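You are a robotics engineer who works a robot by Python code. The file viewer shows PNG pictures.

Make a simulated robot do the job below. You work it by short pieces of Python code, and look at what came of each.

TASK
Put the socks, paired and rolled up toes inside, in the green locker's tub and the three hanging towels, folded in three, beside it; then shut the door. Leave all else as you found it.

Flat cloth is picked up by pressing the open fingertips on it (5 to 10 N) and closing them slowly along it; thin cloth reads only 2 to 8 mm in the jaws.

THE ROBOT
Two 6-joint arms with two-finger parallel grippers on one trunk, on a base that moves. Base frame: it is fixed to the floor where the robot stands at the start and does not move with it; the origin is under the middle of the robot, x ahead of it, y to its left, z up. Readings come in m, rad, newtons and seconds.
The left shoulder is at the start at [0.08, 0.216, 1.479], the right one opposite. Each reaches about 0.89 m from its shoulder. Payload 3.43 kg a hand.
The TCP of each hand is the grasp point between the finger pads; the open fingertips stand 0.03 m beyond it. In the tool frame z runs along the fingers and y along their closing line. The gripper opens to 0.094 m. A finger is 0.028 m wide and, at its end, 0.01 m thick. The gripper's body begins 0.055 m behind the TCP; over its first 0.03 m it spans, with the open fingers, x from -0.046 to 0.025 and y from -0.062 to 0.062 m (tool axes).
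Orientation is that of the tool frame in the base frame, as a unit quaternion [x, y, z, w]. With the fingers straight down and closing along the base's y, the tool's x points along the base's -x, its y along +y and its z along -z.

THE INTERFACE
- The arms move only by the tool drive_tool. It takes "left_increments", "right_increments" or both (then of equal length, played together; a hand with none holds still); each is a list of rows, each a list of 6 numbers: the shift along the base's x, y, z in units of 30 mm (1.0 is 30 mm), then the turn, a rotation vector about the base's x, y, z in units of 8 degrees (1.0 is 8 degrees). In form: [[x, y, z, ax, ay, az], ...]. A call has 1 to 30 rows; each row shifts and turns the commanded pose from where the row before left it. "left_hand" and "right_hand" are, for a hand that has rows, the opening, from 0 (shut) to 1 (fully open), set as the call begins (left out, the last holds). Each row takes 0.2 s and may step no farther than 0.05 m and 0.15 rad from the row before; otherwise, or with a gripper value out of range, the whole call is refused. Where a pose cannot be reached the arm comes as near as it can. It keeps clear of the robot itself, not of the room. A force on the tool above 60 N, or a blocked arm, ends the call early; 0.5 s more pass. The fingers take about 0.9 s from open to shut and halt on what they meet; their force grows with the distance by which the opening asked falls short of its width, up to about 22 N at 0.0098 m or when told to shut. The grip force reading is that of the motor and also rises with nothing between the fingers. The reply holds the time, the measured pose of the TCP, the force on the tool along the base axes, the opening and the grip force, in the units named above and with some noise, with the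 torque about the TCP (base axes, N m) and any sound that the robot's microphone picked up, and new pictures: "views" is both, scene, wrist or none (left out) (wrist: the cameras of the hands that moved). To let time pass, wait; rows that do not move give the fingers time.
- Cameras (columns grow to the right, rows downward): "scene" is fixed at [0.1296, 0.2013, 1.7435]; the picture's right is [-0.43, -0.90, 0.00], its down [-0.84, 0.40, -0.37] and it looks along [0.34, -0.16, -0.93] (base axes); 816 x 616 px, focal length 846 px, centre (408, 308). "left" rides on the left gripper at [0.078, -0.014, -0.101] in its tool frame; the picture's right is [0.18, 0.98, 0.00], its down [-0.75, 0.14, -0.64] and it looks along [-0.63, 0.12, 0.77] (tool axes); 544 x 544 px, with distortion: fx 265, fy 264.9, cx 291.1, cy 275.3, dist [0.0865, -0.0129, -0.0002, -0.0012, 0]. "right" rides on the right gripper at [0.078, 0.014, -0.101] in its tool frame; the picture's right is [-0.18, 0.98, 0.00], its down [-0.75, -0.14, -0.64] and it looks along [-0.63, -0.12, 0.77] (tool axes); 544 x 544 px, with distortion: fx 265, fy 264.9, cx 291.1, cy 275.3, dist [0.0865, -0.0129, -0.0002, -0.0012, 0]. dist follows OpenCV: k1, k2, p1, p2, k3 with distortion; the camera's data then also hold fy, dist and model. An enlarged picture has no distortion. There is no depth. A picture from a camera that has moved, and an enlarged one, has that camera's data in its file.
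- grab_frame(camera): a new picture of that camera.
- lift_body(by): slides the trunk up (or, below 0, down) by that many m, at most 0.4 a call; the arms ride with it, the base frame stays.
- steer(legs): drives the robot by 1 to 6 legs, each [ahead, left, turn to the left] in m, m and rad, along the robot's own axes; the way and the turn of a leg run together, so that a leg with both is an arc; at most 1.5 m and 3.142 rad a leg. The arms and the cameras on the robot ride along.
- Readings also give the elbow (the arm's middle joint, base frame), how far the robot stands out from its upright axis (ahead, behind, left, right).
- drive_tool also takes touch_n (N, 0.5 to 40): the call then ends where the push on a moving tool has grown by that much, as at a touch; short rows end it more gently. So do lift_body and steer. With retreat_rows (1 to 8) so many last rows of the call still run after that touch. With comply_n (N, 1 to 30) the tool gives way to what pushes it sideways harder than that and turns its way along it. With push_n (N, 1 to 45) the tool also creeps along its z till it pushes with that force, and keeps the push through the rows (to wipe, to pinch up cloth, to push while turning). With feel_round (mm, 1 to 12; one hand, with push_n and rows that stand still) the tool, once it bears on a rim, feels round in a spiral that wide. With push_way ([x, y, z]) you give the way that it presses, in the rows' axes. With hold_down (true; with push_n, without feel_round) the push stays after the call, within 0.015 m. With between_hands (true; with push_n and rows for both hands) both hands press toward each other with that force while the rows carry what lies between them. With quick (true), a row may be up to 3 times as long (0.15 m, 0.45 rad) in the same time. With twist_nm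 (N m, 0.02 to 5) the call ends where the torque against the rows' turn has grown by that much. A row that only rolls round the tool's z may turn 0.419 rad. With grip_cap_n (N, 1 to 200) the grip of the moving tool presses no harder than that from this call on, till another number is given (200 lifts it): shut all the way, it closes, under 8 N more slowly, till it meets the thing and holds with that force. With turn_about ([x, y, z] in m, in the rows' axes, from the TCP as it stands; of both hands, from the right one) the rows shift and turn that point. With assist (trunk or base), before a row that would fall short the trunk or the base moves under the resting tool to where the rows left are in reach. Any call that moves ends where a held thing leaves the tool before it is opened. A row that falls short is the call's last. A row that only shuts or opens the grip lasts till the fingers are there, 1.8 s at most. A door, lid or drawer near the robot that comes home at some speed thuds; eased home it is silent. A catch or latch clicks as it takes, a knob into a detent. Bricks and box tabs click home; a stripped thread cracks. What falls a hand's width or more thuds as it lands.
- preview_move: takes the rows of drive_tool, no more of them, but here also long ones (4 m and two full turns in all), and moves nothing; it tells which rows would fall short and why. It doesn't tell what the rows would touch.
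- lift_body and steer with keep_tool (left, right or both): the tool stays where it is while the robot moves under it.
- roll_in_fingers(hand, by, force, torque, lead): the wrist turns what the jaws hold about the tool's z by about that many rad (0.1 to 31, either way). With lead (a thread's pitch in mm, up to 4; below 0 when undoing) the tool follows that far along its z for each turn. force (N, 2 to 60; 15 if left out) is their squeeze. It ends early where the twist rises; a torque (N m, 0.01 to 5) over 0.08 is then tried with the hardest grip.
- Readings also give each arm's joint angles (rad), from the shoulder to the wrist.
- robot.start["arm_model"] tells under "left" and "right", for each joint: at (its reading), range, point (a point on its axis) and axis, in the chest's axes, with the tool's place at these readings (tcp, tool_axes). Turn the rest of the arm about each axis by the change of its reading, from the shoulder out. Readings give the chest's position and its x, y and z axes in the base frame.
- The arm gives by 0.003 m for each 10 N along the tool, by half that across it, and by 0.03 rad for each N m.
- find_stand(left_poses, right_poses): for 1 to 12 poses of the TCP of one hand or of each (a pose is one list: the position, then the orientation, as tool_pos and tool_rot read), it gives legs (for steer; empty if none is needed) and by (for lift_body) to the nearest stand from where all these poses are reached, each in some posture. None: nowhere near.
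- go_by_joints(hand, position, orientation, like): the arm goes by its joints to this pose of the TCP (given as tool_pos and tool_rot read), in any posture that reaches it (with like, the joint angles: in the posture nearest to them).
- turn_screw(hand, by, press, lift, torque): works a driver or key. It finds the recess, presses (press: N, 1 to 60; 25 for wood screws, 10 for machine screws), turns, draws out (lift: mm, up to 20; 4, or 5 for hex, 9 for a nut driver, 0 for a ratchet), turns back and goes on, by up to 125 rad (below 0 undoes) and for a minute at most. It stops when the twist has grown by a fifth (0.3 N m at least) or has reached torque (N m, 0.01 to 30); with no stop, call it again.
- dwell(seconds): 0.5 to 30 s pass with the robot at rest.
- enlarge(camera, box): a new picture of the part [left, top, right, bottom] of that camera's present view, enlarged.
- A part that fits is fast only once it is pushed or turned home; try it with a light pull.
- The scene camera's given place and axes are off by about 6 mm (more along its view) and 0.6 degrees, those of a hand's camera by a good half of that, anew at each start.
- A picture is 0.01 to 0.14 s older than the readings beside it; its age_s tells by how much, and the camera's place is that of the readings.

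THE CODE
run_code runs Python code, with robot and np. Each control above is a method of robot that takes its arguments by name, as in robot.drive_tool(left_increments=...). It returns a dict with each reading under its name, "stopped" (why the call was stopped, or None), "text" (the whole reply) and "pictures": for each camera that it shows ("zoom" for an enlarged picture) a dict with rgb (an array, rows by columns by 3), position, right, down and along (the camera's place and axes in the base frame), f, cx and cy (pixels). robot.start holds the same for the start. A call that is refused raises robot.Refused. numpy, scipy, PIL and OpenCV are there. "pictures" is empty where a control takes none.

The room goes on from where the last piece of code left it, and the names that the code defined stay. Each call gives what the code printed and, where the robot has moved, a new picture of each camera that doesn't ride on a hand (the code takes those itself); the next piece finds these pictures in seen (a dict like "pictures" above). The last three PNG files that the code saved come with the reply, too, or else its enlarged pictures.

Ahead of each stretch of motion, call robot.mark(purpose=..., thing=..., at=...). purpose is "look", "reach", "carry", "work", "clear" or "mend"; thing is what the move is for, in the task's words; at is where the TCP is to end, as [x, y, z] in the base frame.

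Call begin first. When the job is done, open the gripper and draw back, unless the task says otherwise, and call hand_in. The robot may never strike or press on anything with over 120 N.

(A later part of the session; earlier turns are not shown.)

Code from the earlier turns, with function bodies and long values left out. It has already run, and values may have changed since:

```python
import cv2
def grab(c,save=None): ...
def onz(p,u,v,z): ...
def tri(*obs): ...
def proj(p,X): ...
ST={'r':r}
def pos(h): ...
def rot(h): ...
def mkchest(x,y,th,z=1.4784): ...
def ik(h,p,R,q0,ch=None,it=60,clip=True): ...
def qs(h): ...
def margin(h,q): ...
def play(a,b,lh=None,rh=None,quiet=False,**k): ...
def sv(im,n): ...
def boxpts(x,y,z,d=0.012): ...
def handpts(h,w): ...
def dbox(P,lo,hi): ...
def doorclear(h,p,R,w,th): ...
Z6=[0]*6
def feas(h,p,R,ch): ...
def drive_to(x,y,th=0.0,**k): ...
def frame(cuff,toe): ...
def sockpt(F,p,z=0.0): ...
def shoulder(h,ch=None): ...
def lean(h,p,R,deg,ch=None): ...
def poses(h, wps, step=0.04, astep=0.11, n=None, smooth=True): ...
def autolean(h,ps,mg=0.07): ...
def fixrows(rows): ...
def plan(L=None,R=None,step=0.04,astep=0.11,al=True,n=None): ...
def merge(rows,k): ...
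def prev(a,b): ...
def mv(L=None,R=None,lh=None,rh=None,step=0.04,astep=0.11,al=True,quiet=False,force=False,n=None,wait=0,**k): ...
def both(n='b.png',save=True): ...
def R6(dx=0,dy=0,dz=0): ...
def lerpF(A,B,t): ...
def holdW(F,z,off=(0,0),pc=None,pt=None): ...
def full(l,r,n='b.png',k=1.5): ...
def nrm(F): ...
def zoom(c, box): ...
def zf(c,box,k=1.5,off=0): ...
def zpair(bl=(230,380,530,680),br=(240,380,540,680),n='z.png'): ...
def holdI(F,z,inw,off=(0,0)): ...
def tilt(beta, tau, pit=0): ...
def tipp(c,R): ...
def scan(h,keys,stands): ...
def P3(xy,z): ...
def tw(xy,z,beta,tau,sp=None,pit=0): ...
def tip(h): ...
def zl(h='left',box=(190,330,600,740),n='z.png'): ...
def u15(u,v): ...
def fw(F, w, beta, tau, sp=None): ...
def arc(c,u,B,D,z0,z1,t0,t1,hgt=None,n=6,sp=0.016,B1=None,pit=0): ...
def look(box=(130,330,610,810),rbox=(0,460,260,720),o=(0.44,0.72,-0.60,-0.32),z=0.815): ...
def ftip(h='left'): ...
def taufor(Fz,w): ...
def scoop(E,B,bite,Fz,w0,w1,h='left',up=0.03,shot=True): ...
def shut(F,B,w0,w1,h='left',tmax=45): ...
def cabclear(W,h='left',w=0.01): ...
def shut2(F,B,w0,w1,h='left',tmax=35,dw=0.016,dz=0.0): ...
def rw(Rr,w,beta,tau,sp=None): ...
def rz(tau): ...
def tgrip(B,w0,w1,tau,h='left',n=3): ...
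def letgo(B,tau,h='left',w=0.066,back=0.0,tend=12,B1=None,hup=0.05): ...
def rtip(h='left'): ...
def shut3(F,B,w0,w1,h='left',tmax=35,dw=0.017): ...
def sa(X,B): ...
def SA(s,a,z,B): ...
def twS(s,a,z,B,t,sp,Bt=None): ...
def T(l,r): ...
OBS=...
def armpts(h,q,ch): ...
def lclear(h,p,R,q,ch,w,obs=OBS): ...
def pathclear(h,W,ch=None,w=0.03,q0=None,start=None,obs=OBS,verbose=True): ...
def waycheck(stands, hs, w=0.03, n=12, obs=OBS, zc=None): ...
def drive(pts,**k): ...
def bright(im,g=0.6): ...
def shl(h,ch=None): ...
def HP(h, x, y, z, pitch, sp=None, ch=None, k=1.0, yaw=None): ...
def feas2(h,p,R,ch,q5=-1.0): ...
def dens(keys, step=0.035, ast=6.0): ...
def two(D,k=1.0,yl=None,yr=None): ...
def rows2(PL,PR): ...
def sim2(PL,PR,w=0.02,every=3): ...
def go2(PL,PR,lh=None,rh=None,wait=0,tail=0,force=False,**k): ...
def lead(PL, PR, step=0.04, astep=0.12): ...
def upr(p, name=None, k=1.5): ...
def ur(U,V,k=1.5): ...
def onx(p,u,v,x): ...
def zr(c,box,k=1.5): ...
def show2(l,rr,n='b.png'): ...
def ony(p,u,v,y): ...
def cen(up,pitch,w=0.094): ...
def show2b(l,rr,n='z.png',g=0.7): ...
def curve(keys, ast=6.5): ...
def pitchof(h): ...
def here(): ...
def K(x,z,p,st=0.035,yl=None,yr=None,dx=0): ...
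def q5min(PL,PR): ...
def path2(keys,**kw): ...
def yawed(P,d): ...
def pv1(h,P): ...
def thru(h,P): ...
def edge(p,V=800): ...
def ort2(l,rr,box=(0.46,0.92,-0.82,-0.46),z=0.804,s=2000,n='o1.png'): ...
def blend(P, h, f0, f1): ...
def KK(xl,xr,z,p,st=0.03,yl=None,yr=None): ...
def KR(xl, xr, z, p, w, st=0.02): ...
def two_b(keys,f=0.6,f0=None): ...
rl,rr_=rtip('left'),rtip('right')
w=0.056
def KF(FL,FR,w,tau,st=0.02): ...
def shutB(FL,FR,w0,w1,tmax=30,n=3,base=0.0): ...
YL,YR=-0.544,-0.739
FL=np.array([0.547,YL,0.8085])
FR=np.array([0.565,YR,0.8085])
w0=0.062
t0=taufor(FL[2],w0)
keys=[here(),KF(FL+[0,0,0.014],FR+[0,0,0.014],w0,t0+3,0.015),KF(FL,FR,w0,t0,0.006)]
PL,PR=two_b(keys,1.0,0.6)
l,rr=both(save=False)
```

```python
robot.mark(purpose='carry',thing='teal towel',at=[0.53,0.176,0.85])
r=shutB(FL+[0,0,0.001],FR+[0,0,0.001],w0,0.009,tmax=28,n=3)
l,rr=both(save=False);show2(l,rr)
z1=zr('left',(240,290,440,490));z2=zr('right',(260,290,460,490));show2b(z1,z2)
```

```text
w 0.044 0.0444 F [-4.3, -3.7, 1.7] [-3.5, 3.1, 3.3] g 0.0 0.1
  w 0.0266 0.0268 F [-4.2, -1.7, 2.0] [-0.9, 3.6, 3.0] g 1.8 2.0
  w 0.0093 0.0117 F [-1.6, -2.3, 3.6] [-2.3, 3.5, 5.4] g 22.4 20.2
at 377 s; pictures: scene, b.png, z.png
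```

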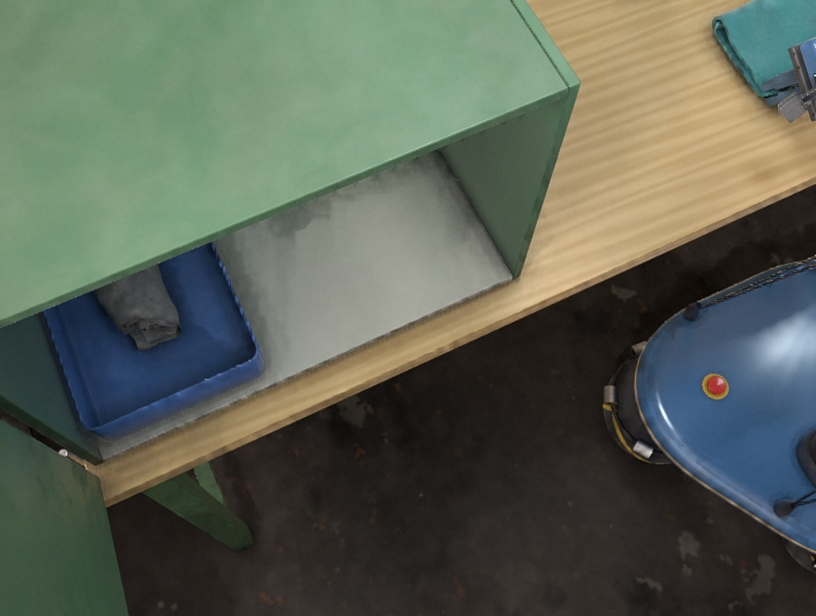

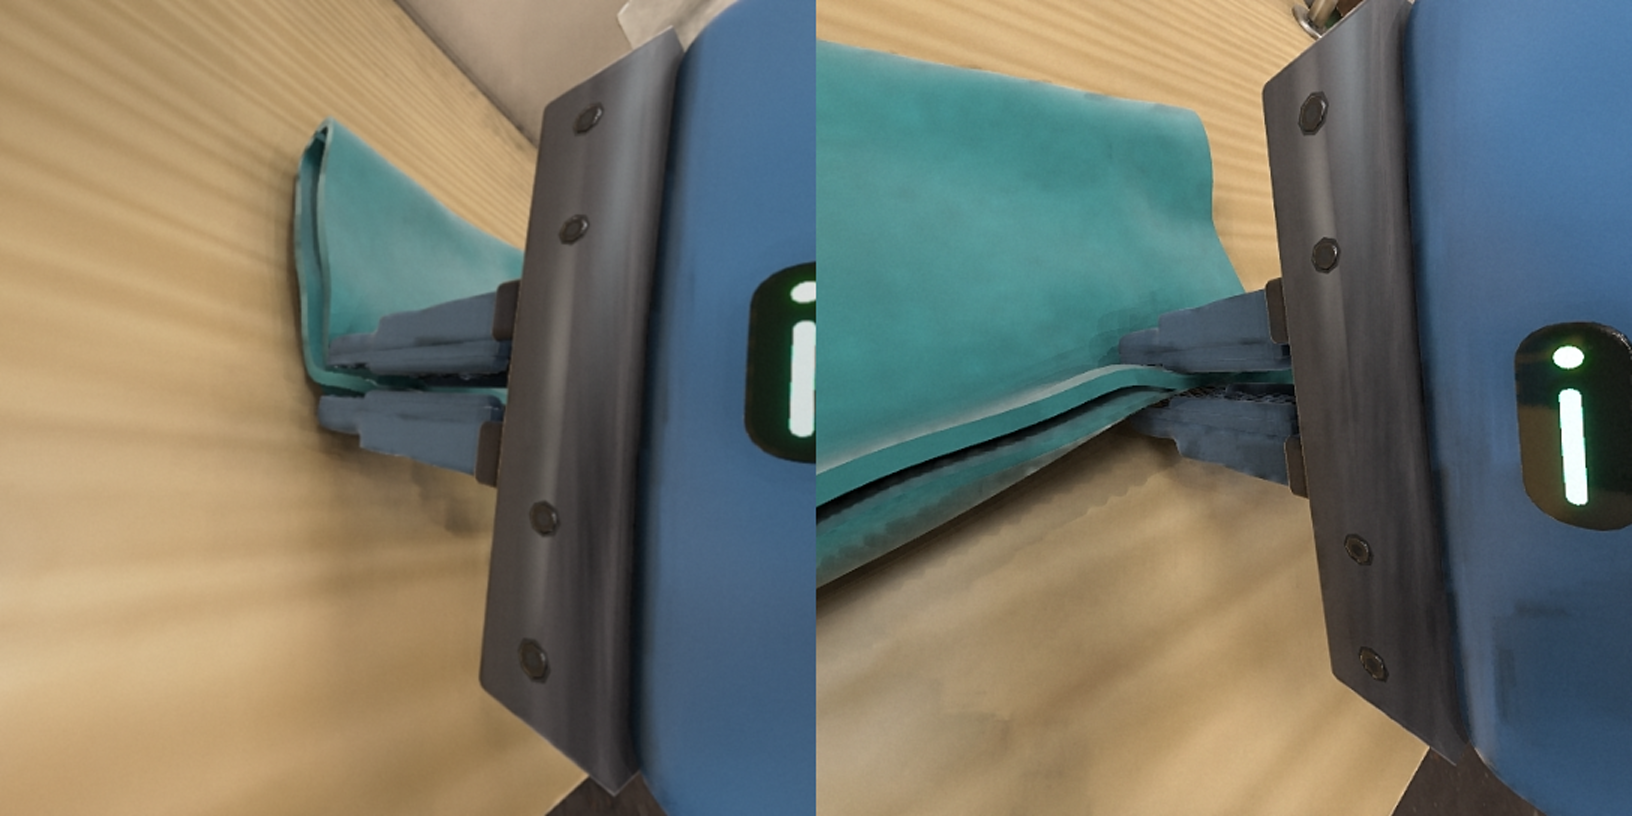

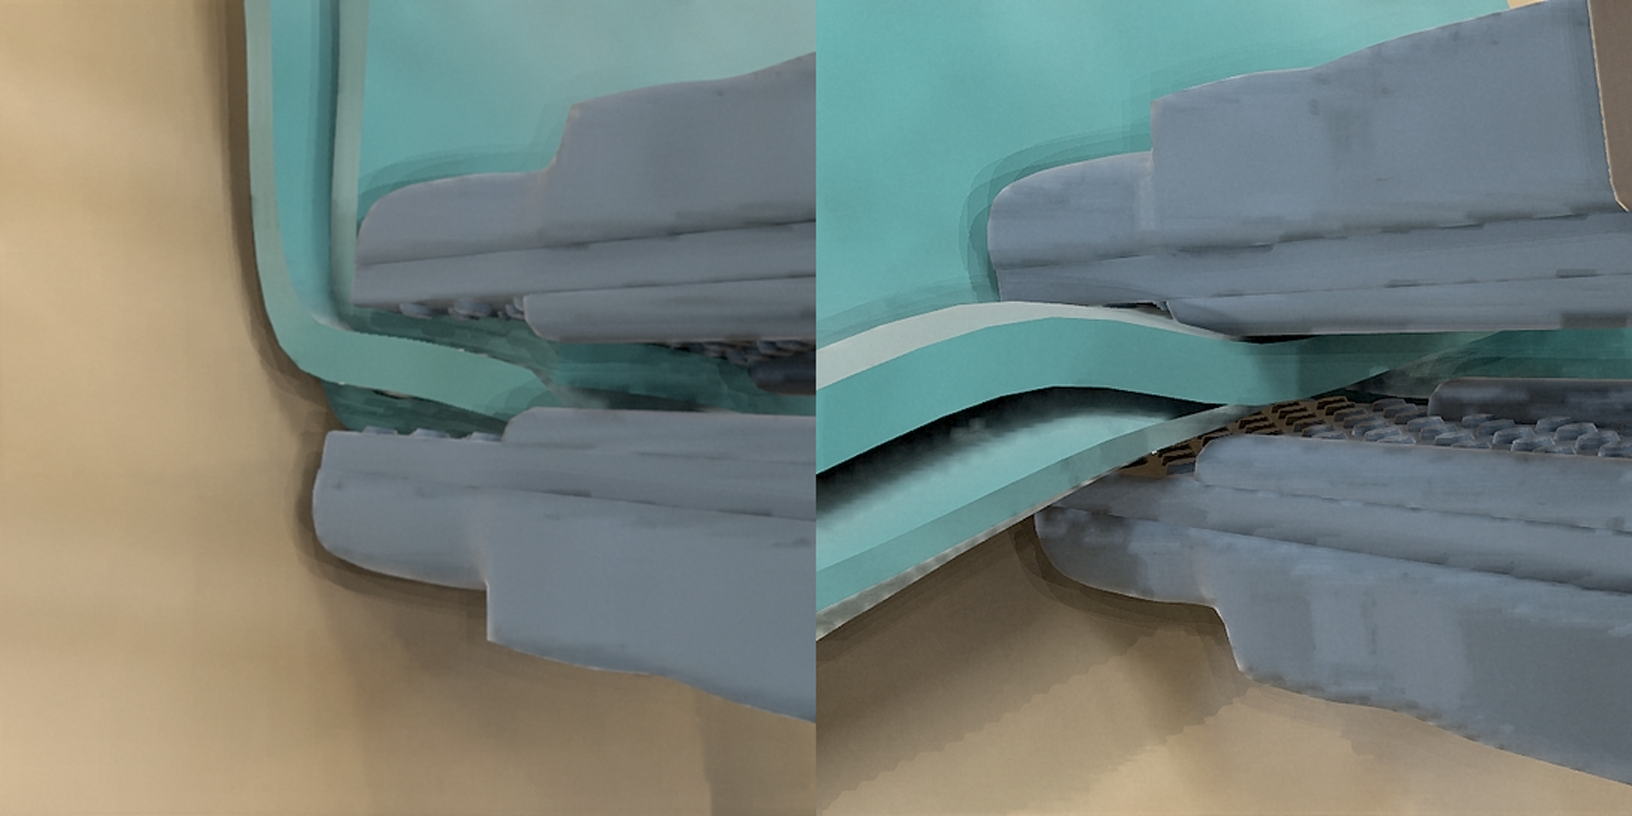

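```python
OBS.pop('door',None)
for i,(x0,x1) in enumerate([(0.30,0.455),(0.15,0.30),(0.0,0.15),(-0.12,0.0)]):
    OBS['door%d'%i]=([x0,0.430+(0.445-x1)*0.0875,.8],[x1,0.52,1.178])
def simst(keys,stand,yaw=(0,0),q0=None,every=2,w=0.012):
    ch=mkchest(*stand,1.3586);D=[np.array(keys[0][:7])]+curve(keys);q={}
    for i,d in enumerate(D):
        s=''
        for h,c,yw in(('left',d[:3],yaw[0]),('right',d[3:6],yaw[1])):
            p,R=HP(h,*c,d[6],ch=ch,yaw=yw)
            if h not in q: q[h]=(q0 or {}).get(h,qs(h))
            qn,e=ik(h,p,R,q[h],ch);q[h]=qn;m=margin(h,qn);s+=' %s e%.3f m%.2f j%d %s %s'%(np.round(c,3),e,m[0],m[1],lclear(h,p,R,qn,ch,w),np.round(qn[[4,5]],2))
        if i%every==0 or i==len(D)-1: print(i,s.replace('np.float64',''))
    return q
bx,by,_=ST['r']['robot x, y, heading']
cl,cr=by+0.087,by-0.108
keysC=[here(),KK(0.565,0.578,0.83,32,0.015,-0.546,-0.741),KK(0.635,0.645,0.90,45,0.028,-0.552,-0.747),KK(0.68,0.684,0.955,57,0.025,-0.559,-0.754),KK(0.686,0.688,0.978,62,0.02,cl,cr)]
PL,PR=two(curve(keysC),k=0);sim2(PL,PR,every=3);print(prev(*rows2(PL,PR)))
qc={h:pathclear(h,P,verbose=False)[1] for h,P in(('left',PL),('right',PR))}
waycheck([(-0.08,-0.33,0),(-0.045,0.09,0)],{'left':(*PL[-1][:2],qc['left']),'right':(*PR[-1][:2],qc['right'])},n=25)
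yl,yr=0.177,-0.018
keysL=[KK(0.437,0.439,0.978,62,0.03,yl,yr),KK(0.70,0.704,0.972,62,0.035,yl,yr),KK(0.70,0.706,0.955,60,0.02,yl,yr),KK(0.63,0.64,0.885,48,0.025,yl,yr),KK(0.565,0.578,0.824,35,0.02,yl,yr)]
simst(keysL,(-0.045,0.09,0),q0=qc)
```

```text
0  [ 0.552 -0.545  0.817] e0.000 m0.40 j3 dq0.02 c0.298 [-0.31 -1.27] [ 0.567 -0.74   0.817] e0.000 m0.44 j3 dq0.02 c0.520 [-0.31 -1.3 ] hh 0.025 zmin 0.807
3  [ 0.599 -0.549  0.863] e0.000 m0.35 j3 dq0.03 c0.300 [-0.37 -1.25] [ 0.611 -0.744  0.864] e0.000 m0.38 j3 dq0.03 c0.524 [-0.37 -1.26] hh 0.026 zmin 0.851
6  [ 0.657 -0.555  0.923] e0.000 m0.32 j3 dq0.04 c0.300 [-0.45 -1.16] [ 0.664 -0.75   0.923] e0.000 m0.34 j3 dq0.04 c0.530 [-0.43 -1.15] hh 0.025 zmin 0.907
9  [ 0.686 -0.563  0.978] e0.000 m0.29 j3 dq0.06 c0.299 [-0.6  -1.04] [ 0.688 -0.758  0.978] e0.000 m0.28 j3 dq0.05 c0.538 [-0.53 -1.  ] hh 0.025 zmin 0.960
True
[-0.08 -0.33  0.  ] {'left': (np.float64(0.12), 'f-wallR'), 'right': (np.float64(0.257), 'h-wallR')} {'left': array([ 0.375, -0.239,  0.992]), 'right': array([ 0.378, -0.434,  0.992])}
[-0.045  0.09   0.   ] {'left': (np.float64(0.029), 'f-wallR'), 'right': (np.float64(0.009), 'f-wallR')} {'left': array([0.41 , 0.181, 0.992]), 'right': array([ 0.413, -0.014,  0.992])}
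0  [0.437 0.177 0.978] e0.000 m0.30 j3 ((0.048), 'ua-door2') [-0.6  -1.04] [ 0.439 -0.018  0.978] e0.000 m0.28 j3 ((0.064), 'f-wallR') [-0.53 -1.  ]
2  [0.553 0.177 0.978] e0.000 m0.57 j3 ((0.054), 'h-top') [-0.42 -0.97] [ 0.552 -0.018  0.978] e0.000 m0.54 j3 ((0.015), 'h-wallR') [-0.36 -0.96]
4  [0.637 0.177 0.977] e0.000 m0.83 j3 ((0.02), 'fa-top') [-0.36 -0.9 ] [ 0.635 -0.018  0.977] e0.000 m0.80 j3 ((0.015), 'h-wallR') [-0.3  -0.89]
6  [0.687 0.177 0.975] e0.000 m1.01 j3 ((0.008), 'h-top') [-0.34 -0.84] [ 0.687 -0.018  0.975] e0.000 m0.99 j3 ((0.008), 'h-top') [-0.29 -0.83]
8  [0.7   0.177 0.967] e0.000 m1.08 j3 ((0.013), 'h-top') [-0.33 -0.81] [ 0.705 -0.018  0.967] e0.000 m1.08 j3 ((0.011), 'fa-wallR') [-0.28 -0.8 ]
10  [0.684 0.177 0.927] e0.000 m1.12 j3 ((0.032), 'h-top') [-0.3  -0.85] [ 0.69  -0.018  0.927] e0.000 m1.12 j3 ((0.012), 'fa-wallR') [-0.26 -0.84]
12  [0.639 0.177 0.893] e0.000 m1.04 j3 ((0.024), 'f-tubR') [-0.27 -0.95] [ 0.649 -0.018  0.893] e0.000 m1.06 j3 ((0.015), 'h-wallR') [-0.23 -0.94]
14  [0.607 0.177 0.863] e0.000 m0.98 j5 ((0.015), 'h-tubR') [-0.24 -1.03] [ 0.618 -0.018  0.863] e0.000 m0.99 j5 ((0.015), 'h-wallR') [-0.2  -1.01]
16  [0.578 0.177 0.836] e0.000 m0.91 j5 ((0.01), 'h-tubF') [-0.21 -1.1 ] [ 0.591 -0.018  0.836] e0.000 m0.92 j5 ((0.015), 'h-wallR') [-0.18 -1.08]
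17  [0.565 0.177 0.824] e0.000 m0.87 j5 ((0.01), 'h-tubF') [-0.2  -1.14] [ 0.578 -0.018  0.824] e0.000 m0.89 j5 ((0.015), 'h-wallR') [-0.16 -1.12]
at 377 s; pictures: scene
```

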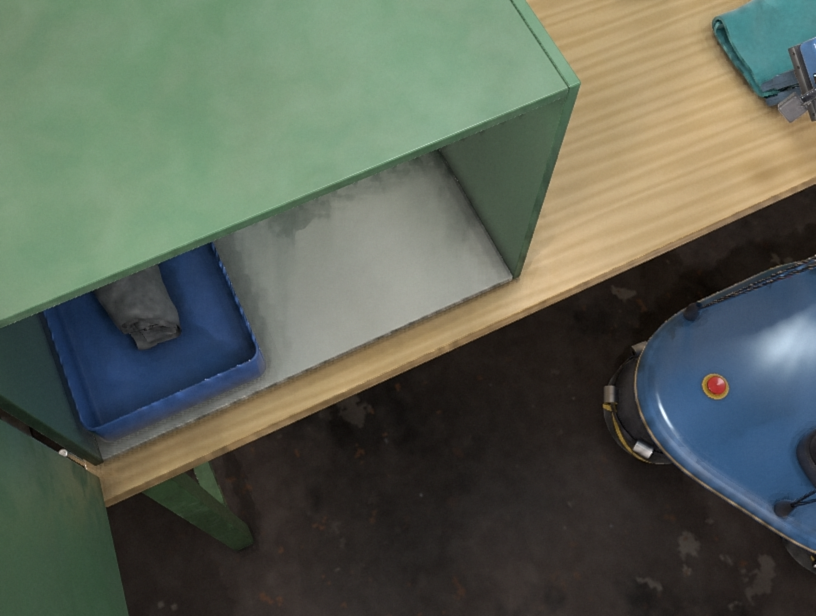

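```python
cl,cr=by+0.075,by-0.120
keysC=[here(),KK(0.565,0.578,0.83,32,0.015,-0.546,-0.741),KK(0.635,0.645,0.90,45,0.028,-0.552,-0.747),KK(0.676,0.68,0.955,59,0.025,-0.563,-0.758),KK(0.68,0.683,0.982,67,0.02,cl,cr)]
PL,PR=two(curve(keysC),k=0)
r=go2(PL,PR)
l,rr=both(save=False);show2(l,rr)
```

```text
t 379.4 stopped: None base [0.2041, -0.6503, -0.009] trunk [-0.69, 0.15]
  left [0.6525, -0.5751, 0.9916] [0.591, 0.59, 0.39, 0.387] F [1.6, -1.1, -4.4] w 0.0079 g 18.7 q [-0.66, -0.339, 0.0, 2.243, -0.754, -0.988, -0.794] elb [0.219, -0.382, 1.004]
  right [0.6558, -0.7699, 0.9921] [0.59, 0.591, 0.386, 0.393] F [0.7, 4.3, -0.1] w 0.0109 g 18.2 q [-0.496, -0.393, 0.0, 2.279, -0.607, -0.867, 2.192] elb [0.19, -0.915, 1.009]
   ["left joints allow a turn about the tool's z of: [2.094, -3.665]", "right joints allow a turn about the tool's z of: [0.698, -5.061]"]
at 379 s; pictures: scene, b.png
```

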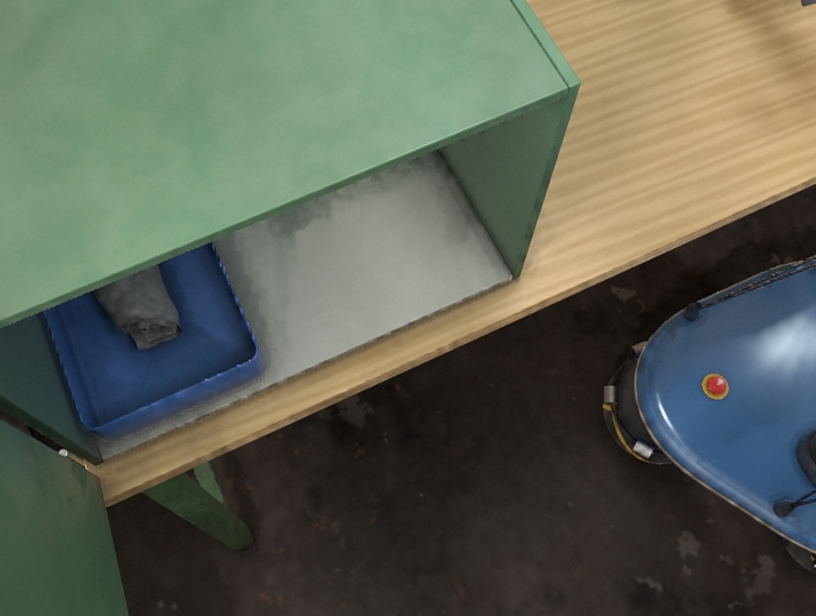

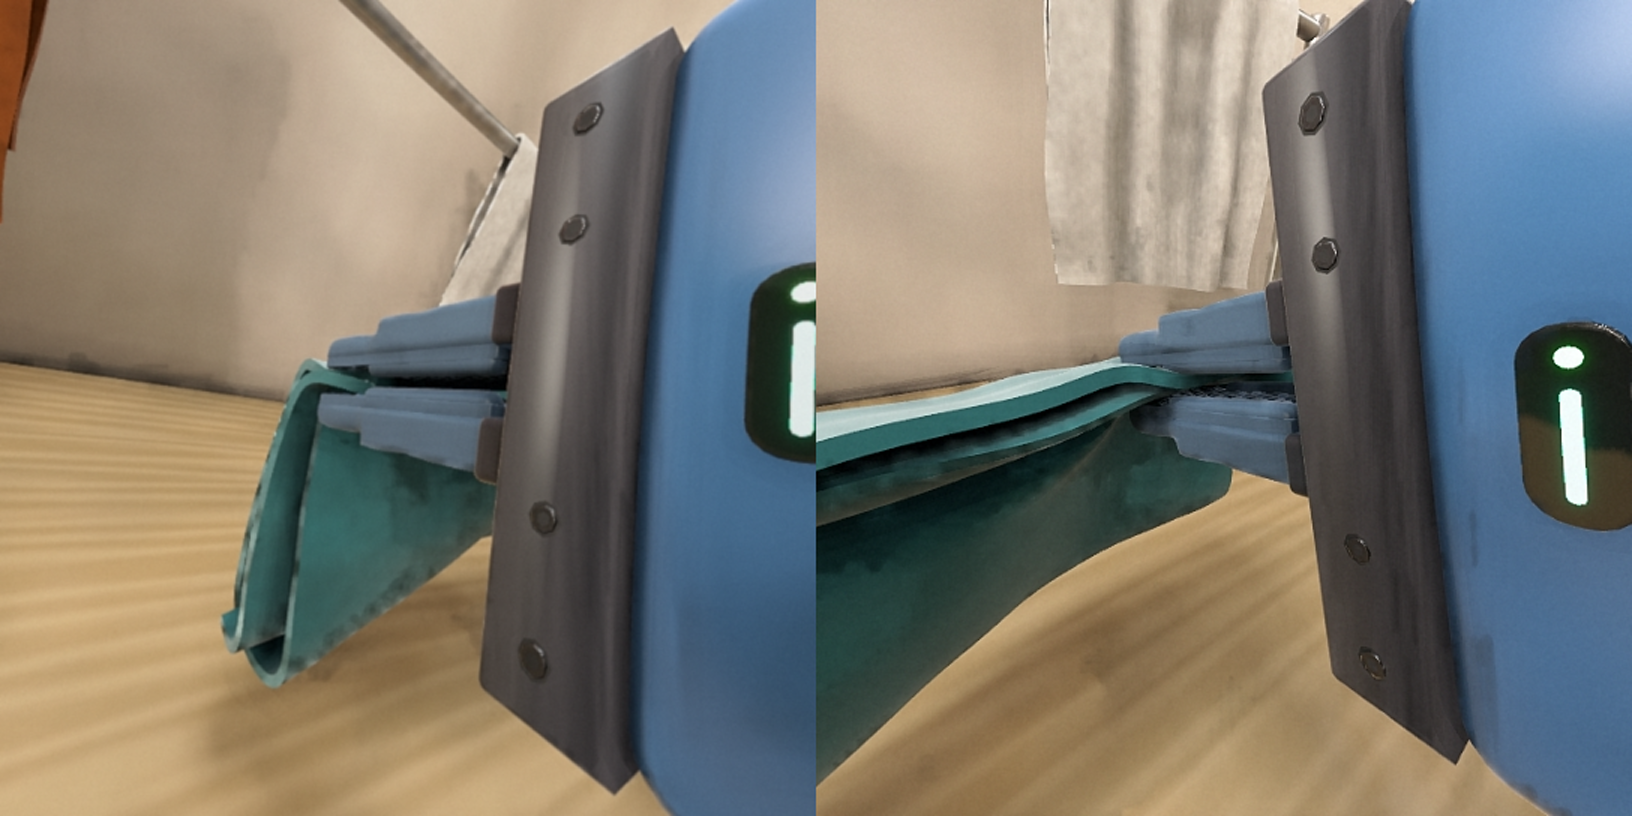

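```python
WV=(l,rr)
waycheck([(-0.095,-0.33,0),(-0.068,0.105,0)],{h:(pos(h),rot(h),qs(h)) for h in('left','right')},n=25)
r=drive([(-0.095,-0.33),(-0.068,0.105,0.0)])
l,rr=both(save=False);sv(cv2.resize(bright(np.hstack([upr(l),upr(rr)]),0.7),None,fx=1.5,fy=1.5,interpolation=cv2.INTER_CUBIC),'b.png')
print(tip('left'),tip('right'))
```

```text
[-0.095 -0.33   0.   ] {'left': (np.float64(0.14), 'f-wallR'), 'right': (np.float64(0.281), 'h-wallR')} {'left': array([ 0.353, -0.251,  0.992]), 'right': array([ 0.358, -0.446,  0.992])}
[-0.068  0.105  0.   ] {'left': (np.float64(0.031), 'ua-door3'), 'right': (np.float64(0.037), 'f-wallR')} {'left': array([0.38 , 0.184, 0.992]), 'right': array([ 0.385, -0.011,  0.992])}
t 386.0 stopped: None base [-0.0662, 0.0941, 0.001] trunk [-0.69, 0.15]
  left [0.3825, 0.1731, 0.9917] [0.589, 0.592, 0.392, 0.385] F [1.0, -2.0, -4.1] w 0.0079 g 18.9 q [-0.66, -0.339, 0.0, 2.243, -0.754, -0.99, -0.794] elb [-0.052, 0.364, 1.004]
  right [0.3872, -0.0219, 0.9914] [0.588, 0.593, 0.388, 0.391] F [0.9, 4.1, 0.2] w 0.0109 g 19.0 q [-0.494, -0.393, 0.0, 2.279, -0.606, -0.866, 2.192] elb [-0.077, -0.169, 1.009]
[0.41   0.1734 0.9798] [ 0.4148 -0.0219  0.9796]
at 386 s; pictures: scene, b.png
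```

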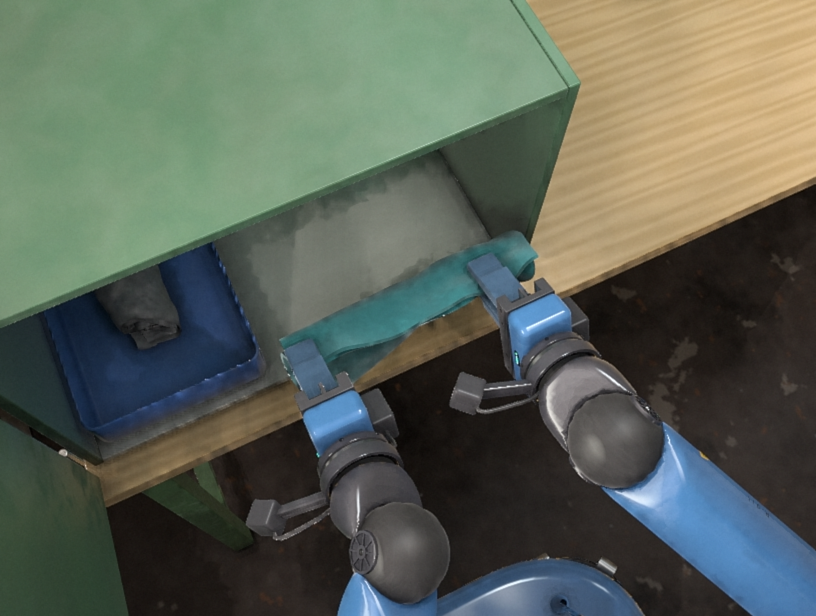

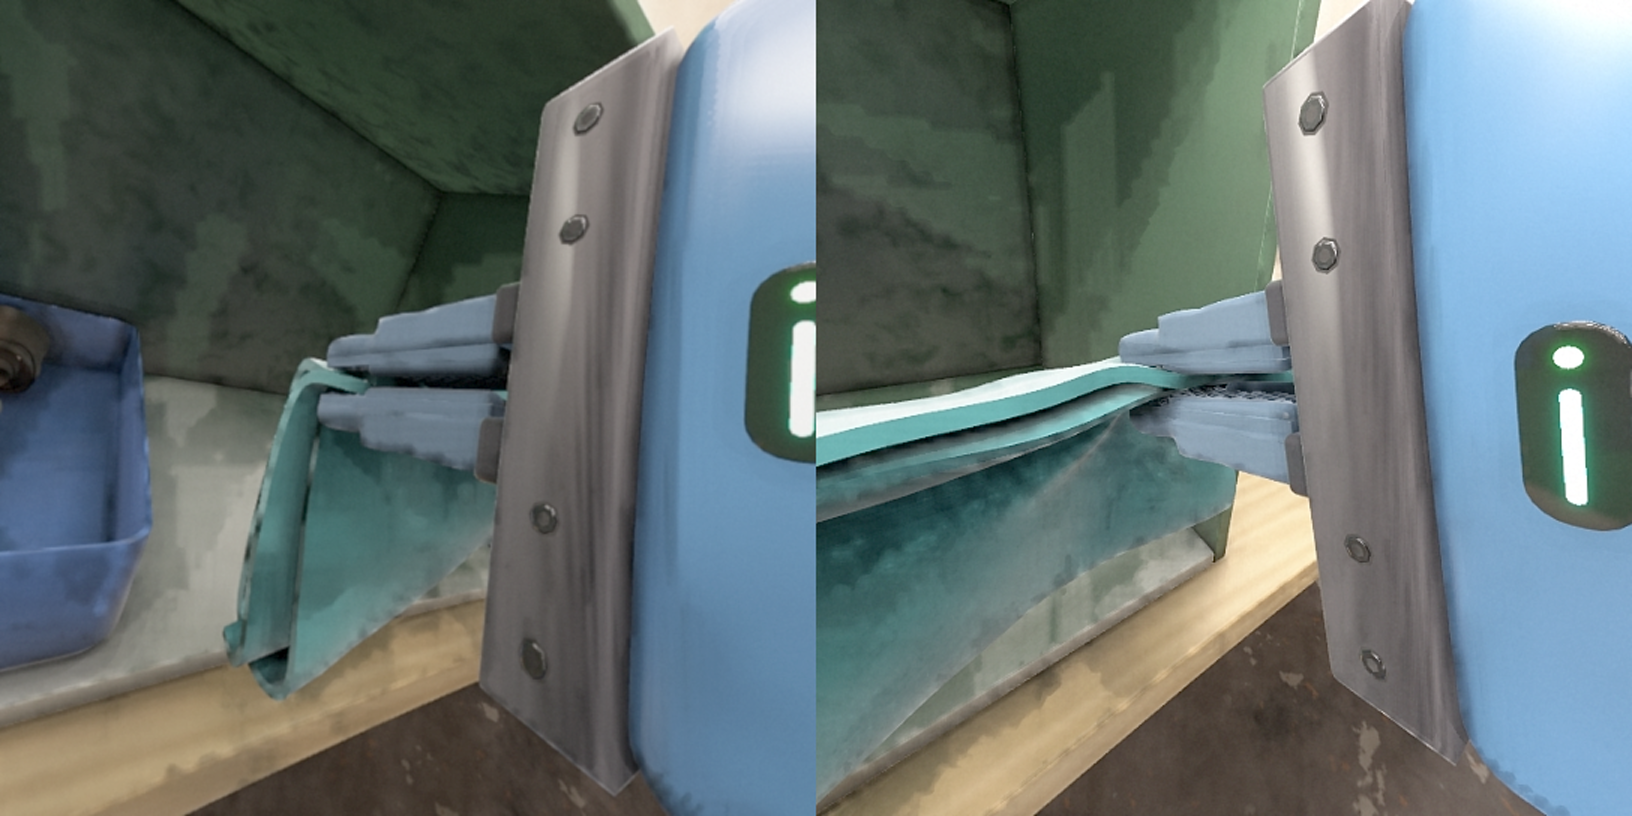

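```python
sc=grab('scene')
print('wall inner foot',onz(rr,*ur(397,563),0.80),onz(sc,513,279,0.80),tri((rr,*ur(397,563)),(sc,513,279)))
print('wall outer foot',onz(rr,*ur(409,557),0.80))
print('floor top at wall',onx(rr,*ur(399,548),0.455),onx(sc,511,274,0.455))
print('wall inner edge high',onx(rr,*ur(443,250),0.457),onx(rr,*ur(476,20),0.457))
print('back corner',tri((l,*ur(441,193)),(rr,*ur(192,2))))
print('tub rim',onz(l,*ur(152,525),0.868),onz(l,*ur(140,335),0.868),onz(sc,259,352,0.868),onz(sc,214,245,0.868))
print('towel',onz(sc,537,255,0.97),onz(sc,280,343,0.975),onx(l,*ur(280,700),0.415),onx(rr,*ur(417,505),0.425))
for h in('left','right'): print(h,proj(sc,tip(h)[None]))
```

```text
wall inner foot [ 0.45   -0.0947  0.8   ] [ 0.4512 -0.0936  0.8   ] (array([ 0.4505, -0.094 ,  0.8002]), [0.0008, 0.0008])
wall outer foot [ 0.4491 -0.1053  0.8   ]
floor top at wall [ 0.455  -0.0994  0.807 ] [ 0.455  -0.0916  0.8091]
wall inner edge high [ 0.457  -0.1002  1.0194] [ 0.457  -0.0987  1.1098]
back corner (array([ 0.7947, -0.0883,  1.1596]), [0.0031, 0.0031])
tub rim [0.4718 0.2081 0.868 ] [0.7692 0.2075 0.868 ] [0.4704 0.2193 0.868 ] [0.6135 0.2178 0.868 ]
towel [ 0.4063 -0.0748  0.97  ] [0.4286 0.1954 0.975 ] [0.415  0.1396 0.8051] [ 0.425  -0.0784  0.8802]
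left [[308.0357 348.4673]]
right [[487.4456 264.5455]]
at 387 s; pictures: none, as the robot has not moved
```

```python
print(ony(l,*ur(280,700),0.19))
YL,YR=0.177,-0.018
keysL=[here(),KK(0.55,0.55,0.978,69,0.035),KK(0.685,0.685,0.975,69,0.03),KK(0.700,0.698,0.958,65,0.015),KK(0.635,0.633,0.888,50,0.025),KK(0.580,0.578,0.836,38,0.02),KK(0.566,0.566,0.823,35,0.01)]
PL,PR=two(curve(keysL),k=0)
for h,P in(('left',PL),('right',PR)): print(pathclear(h,P,w=0.012,verbose=False)[0])
sim2(PL,PR,every=4)
robot.mark(purpose='carry',thing='teal towel',at=[float(x) for x in PL[-1][0]])
r=go2(PL,PR)
def showb(n='b.png',g=0.7):
    l,rr=both(save=False);sv(cv2.resize(bright(np.hstack([upr(l),upr(rr)]),g),None,fx=1.5,fy=1.5,interpolation=cv2.INTER_CUBIC),n);return l,rr
l,rr=showb()
```

```text
[0.3542 0.19   0.9031]
(np.float64(0.01), 'h-tubF')
(np.float64(0.015), 'fa-wallR')
0  [0.446 0.175 0.979] e0.000 m0.39 j3 dq0.10 c0.054 [-0.68 -0.92] [ 0.449 -0.021  0.979] e0.000 m0.36 j3 dq0.09 c0.060 [-0.55 -0.84] hh 0.025 zmin 0.954
4  [0.58  0.177 0.978] e0.000 m0.73 j3 dq0.10 c0.067 [-0.5  -0.77] [ 0.58  -0.018  0.978] e0.000 m0.70 j3 dq0.10 c0.015 [-0.4  -0.74] hh 0.025 zmin 0.950
8  [0.689 0.177 0.974] e0.000 m1.12 j3 dq0.07 c0.037 [-0.45 -0.64] [ 0.689 -0.018  0.974] e0.000 m1.06 j6 dq0.07 c0.015 [-0.36 -0.63] hh 0.025 zmin 0.947
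12  [0.658 0.177 0.909] e0.000 m1.15 j3 dq0.07 c0.031 [-0.31 -0.84] [ 0.656 -0.018  0.909] e0.000 m1.11 j3 dq0.07 c0.015 [-0.25 -0.83] hh 0.025 zmin 0.892
16  [0.592 0.177 0.847] e0.000 m0.96 j5 dq0.04 c0.010 [-0.23 -1.04] [ 0.589 -0.018  0.847] e0.000 m0.97 j5 dq0.04 c0.015 [-0.18 -1.04] hh 0.025 zmin 0.834
19  [0.566 0.177 0.823] e0.000 m0.89 j5 dq0.02 c0.010 [-0.2  -1.11] [ 0.566 -0.018  0.823] e0.000 m0.90 j5 dq0.01 c0.015 [-0.16 -1.11] hh 0.025 zmin 0.812
t 391.4 stopped: None base [-0.0661, 0.0943, 0.001] trunk [-0.69, 0.15]
  left [0.5488, 0.1778, 0.8493] [0.672, 0.675, 0.213, 0.217] F [0.4, -1.8, -2.2] w 0.0083 g 19.8 q [-0.311, 0.223, 0.0, 1.473, -0.197, -1.108, -1.222] elb [0.126, 0.276, 1.013]
  right [0.549, -0.0163, 0.8485] [0.673, 0.675, 0.213, 0.215] F [1.4, 3.5, 1.6] w 0.011 g 19.1 q [-0.244, 0.202, 0.0, 1.499, -0.159, -1.108, 1.84] elb [0.121, -0.093, 1.011]
   ["left joints allow a turn about the tool's z of: [1.745, -4.189]", "right joints allow a turn about the tool's z of: [1.047, -4.712]"]
at 391 s; pictures: scene, b.png
```

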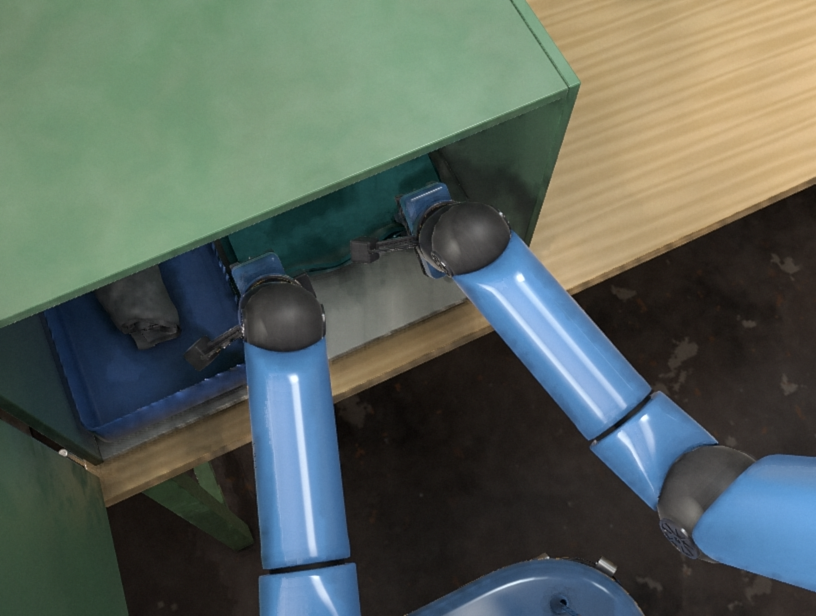

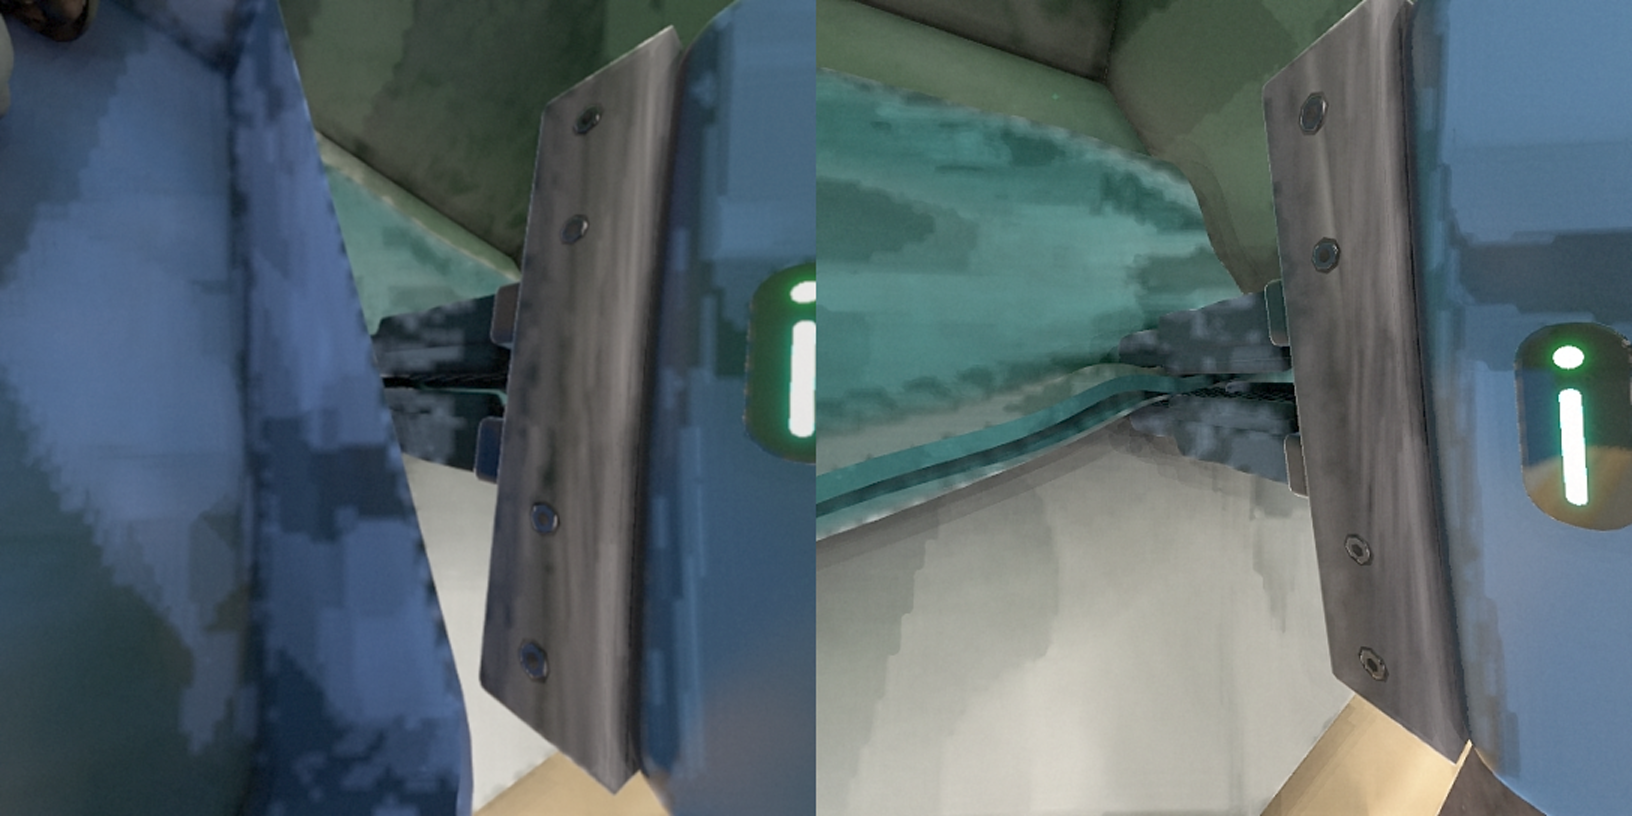

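```python
def release_out(zf=0.0):
    rl,rr_=rtip('left'),rtip('right');w=0.048;z=max(rl[2],rr_[2])
    keys=[here(),KR(rl[0]-0.002,rr_[0]-0.002,z+0.001,35,w,0.008),KR(rl[0]-0.03,rr_[0]-0.03,z+0.002,35,w,0.014),KR(rl[0]-0.062,rr_[0]-0.062,z+0.008,37,w,0.018),KK(0.465,0.465,0.89+zf,48,0.03),KK(0.41,0.41,0.935,58,0.035)]
    PL,PR=two(curve(keys),k=0)
    for h,P in(('left',PL),('right',PR)):
        c=pathclear(h,P,w=w,verbose=False)[0];print(c);assert c[0]>0.006
    return go2(PL,PR,lh=w/0.094,rh=w/0.094)
robot.mark(purpose='clear',thing='teal towel',at=[0.385,0.177,0.95])
r=release_out()
l,rr=showb()
gs=robot.enlarge(camera='scene',box=[190,130,530,390])['pictures']['zoom'];sv(bright(gs['rgb']),'s.png')
def bo(p): q=dict(p);q['rgb']=bright(p['rgb']);return q
ort2(bo(l),bo(rr),box=(0.44,0.82,-0.12,0.24),z=0.82)
```

```text
(np.float64(0.01), 'h-tubF')
(np.float64(0.015), 'h-wallR')
t 394.8 stopped: None base [-0.0662, 0.0943, 0.001] trunk [-0.69, 0.15]
  left [0.3833, 0.178, 0.9487] [0.619, 0.619, 0.343, 0.34] F [-0.6, -2.3, -3.6] w 0.0482 g 0.1 q [-0.606, -0.318, 0.0, 2.182, -0.599, -1.037, -0.883] elb [-0.049, 0.357, 1.003]
  right [0.3837, -0.0187, 0.9502] [0.619, 0.62, 0.343, 0.34] F [-0.2, 2.9, 0.6] w 0.048 g 0.1 q [-0.473, -0.368, 0.0, 2.222, -0.483, -0.955, 2.131] elb [-0.071, -0.163, 1.007]
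   ["left joints allow a turn about the tool's z of: [2.094, -3.84]", "right joints allow a turn about the tool's z of: [0.873, -5.061]"]
at 395 s; pictures: scene, b.png, s.png, o1.png
```

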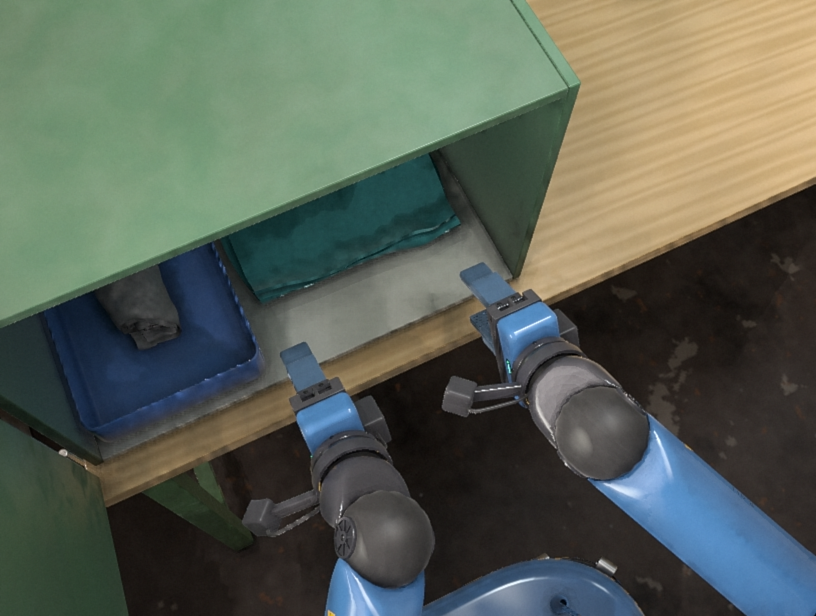

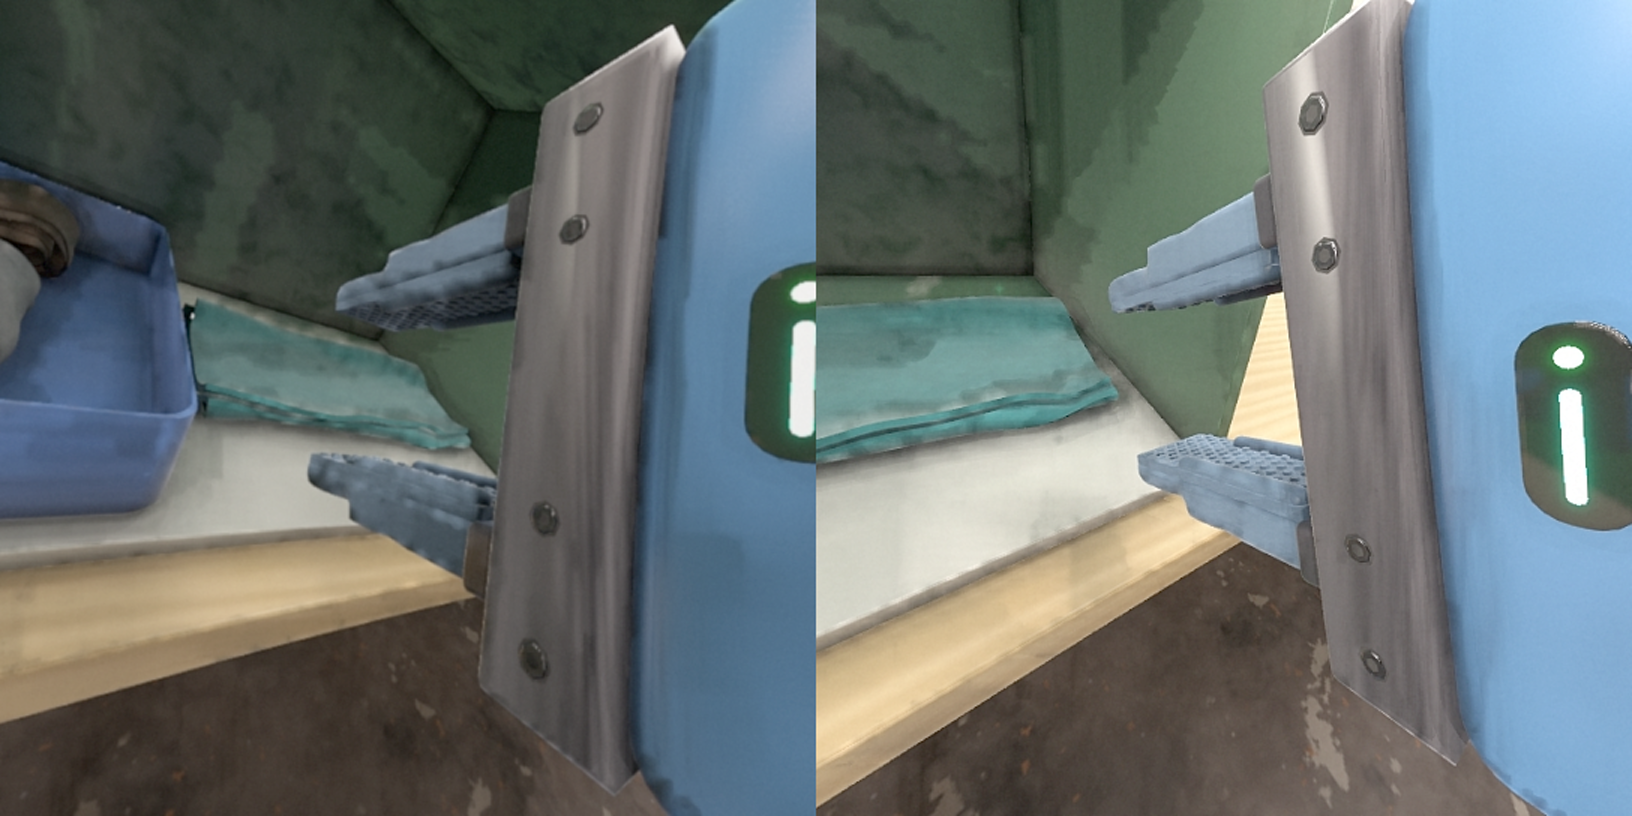

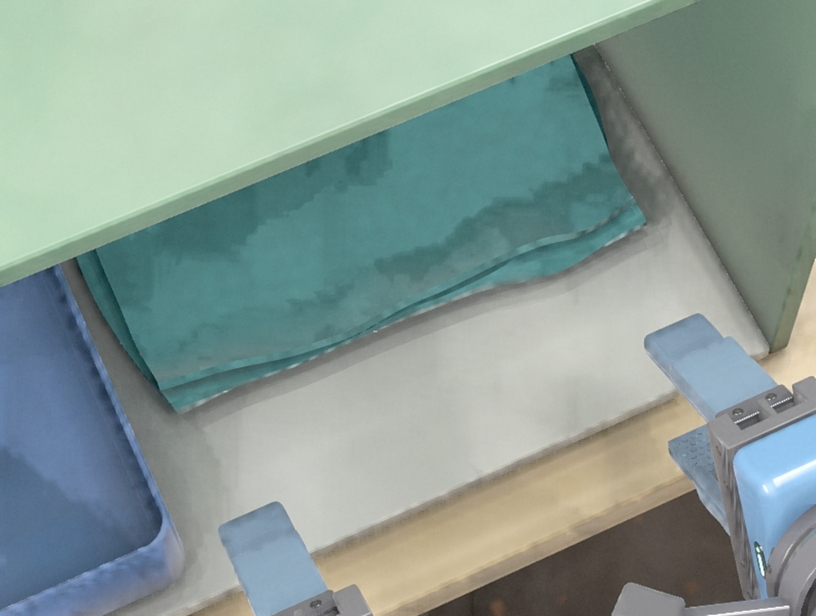

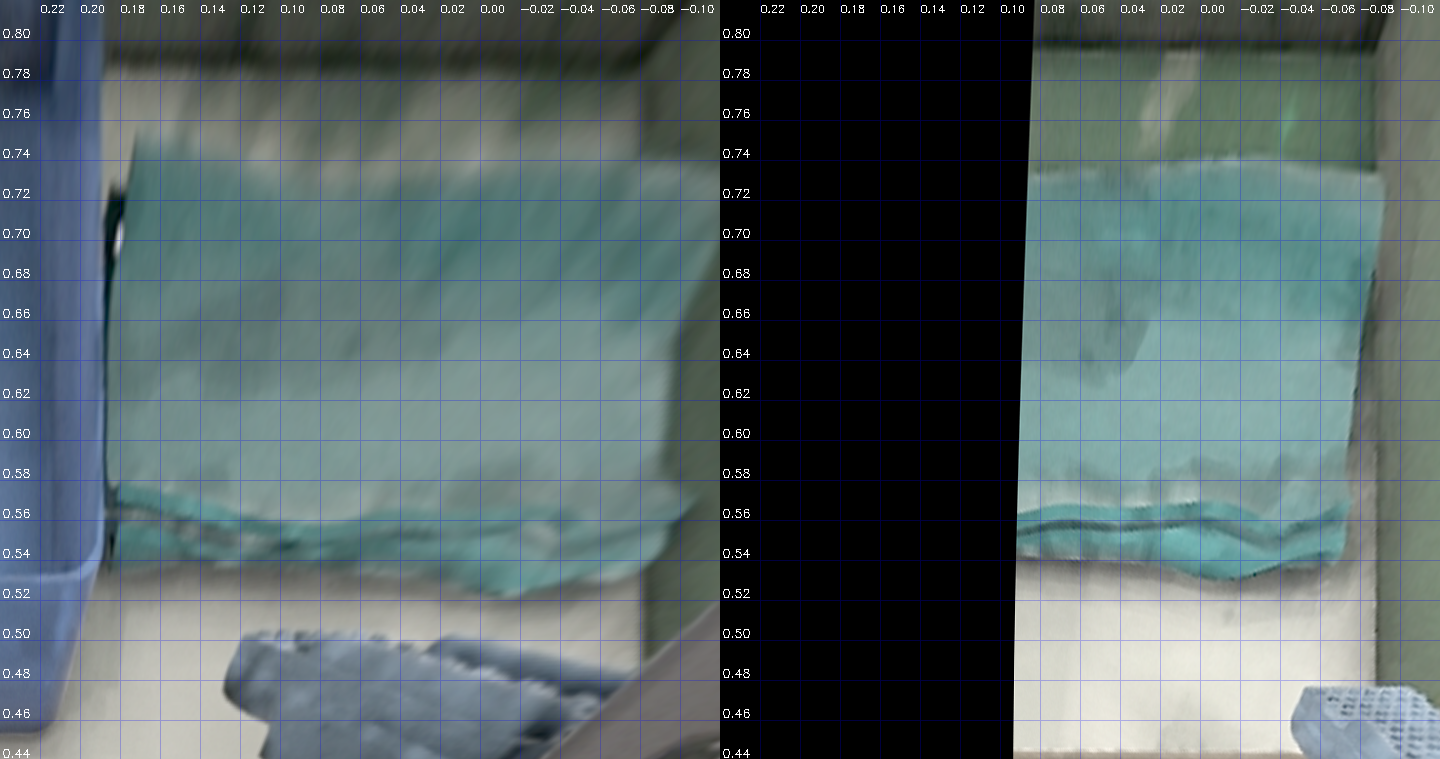

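```python
waycheck([(-0.085,-0.33,0),(0.207,-0.42,0)],{h:(pos(h),rot(h),qs(h)) for h in('left','right')},n=25,w=0.048)
robot.mark(purpose='reach',thing='orange towel',at=[0.945,-0.236,0.96])
r=drive([(-0.085,-0.33),(0.207,-0.42,0.0)])
l,rr=both(save=False);show2(l,rr);V1=(l,rr)
print(tip('left'),tip('right'))
```

```text
[-0.085 -0.33   0.   ] {'left': (np.float64(0.04), 'f-wallR'), 'right': (np.float64(0.031), 'f-wallR')} {'left': array([ 0.365, -0.247,  0.949]), 'right': array([ 0.365, -0.443,  0.95 ])}
[ 0.207 -0.42   0.   ] {'left': (np.float64(0.074), 'h-wallR'), 'right': (np.float64(0.258), 'h-wallR')} {'left': array([ 0.657, -0.337,  0.949]), 'right': array([ 0.657, -0.533,  0.95 ])}
t 400.3 stopped: None base [0.2031, -0.4115, 0.014] trunk [-0.69, 0.15]
  left [0.6476, -0.3225, 0.9495] [0.613, 0.625, 0.346, 0.336] F [1.9, -1.6, -3.6] w 0.0482 g 0.1 q [-0.606, -0.318, 0.0, 2.182, -0.599, -1.038, -0.883] elb [0.213, -0.152, 1.002]
  right [0.6516, -0.5185, 0.9508] [0.613, 0.625, 0.347, 0.337] F [2.4, 3.2, -0.6] w 0.048 g 0.1 q [-0.475, -0.368, 0.0, 2.222, -0.485, -0.956, 2.133] elb [0.201, -0.672, 1.007]
[ 0.673  -0.3219  0.9335] [ 0.677  -0.5179  0.9348]
at 400 s; pictures: scene, b.png
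```

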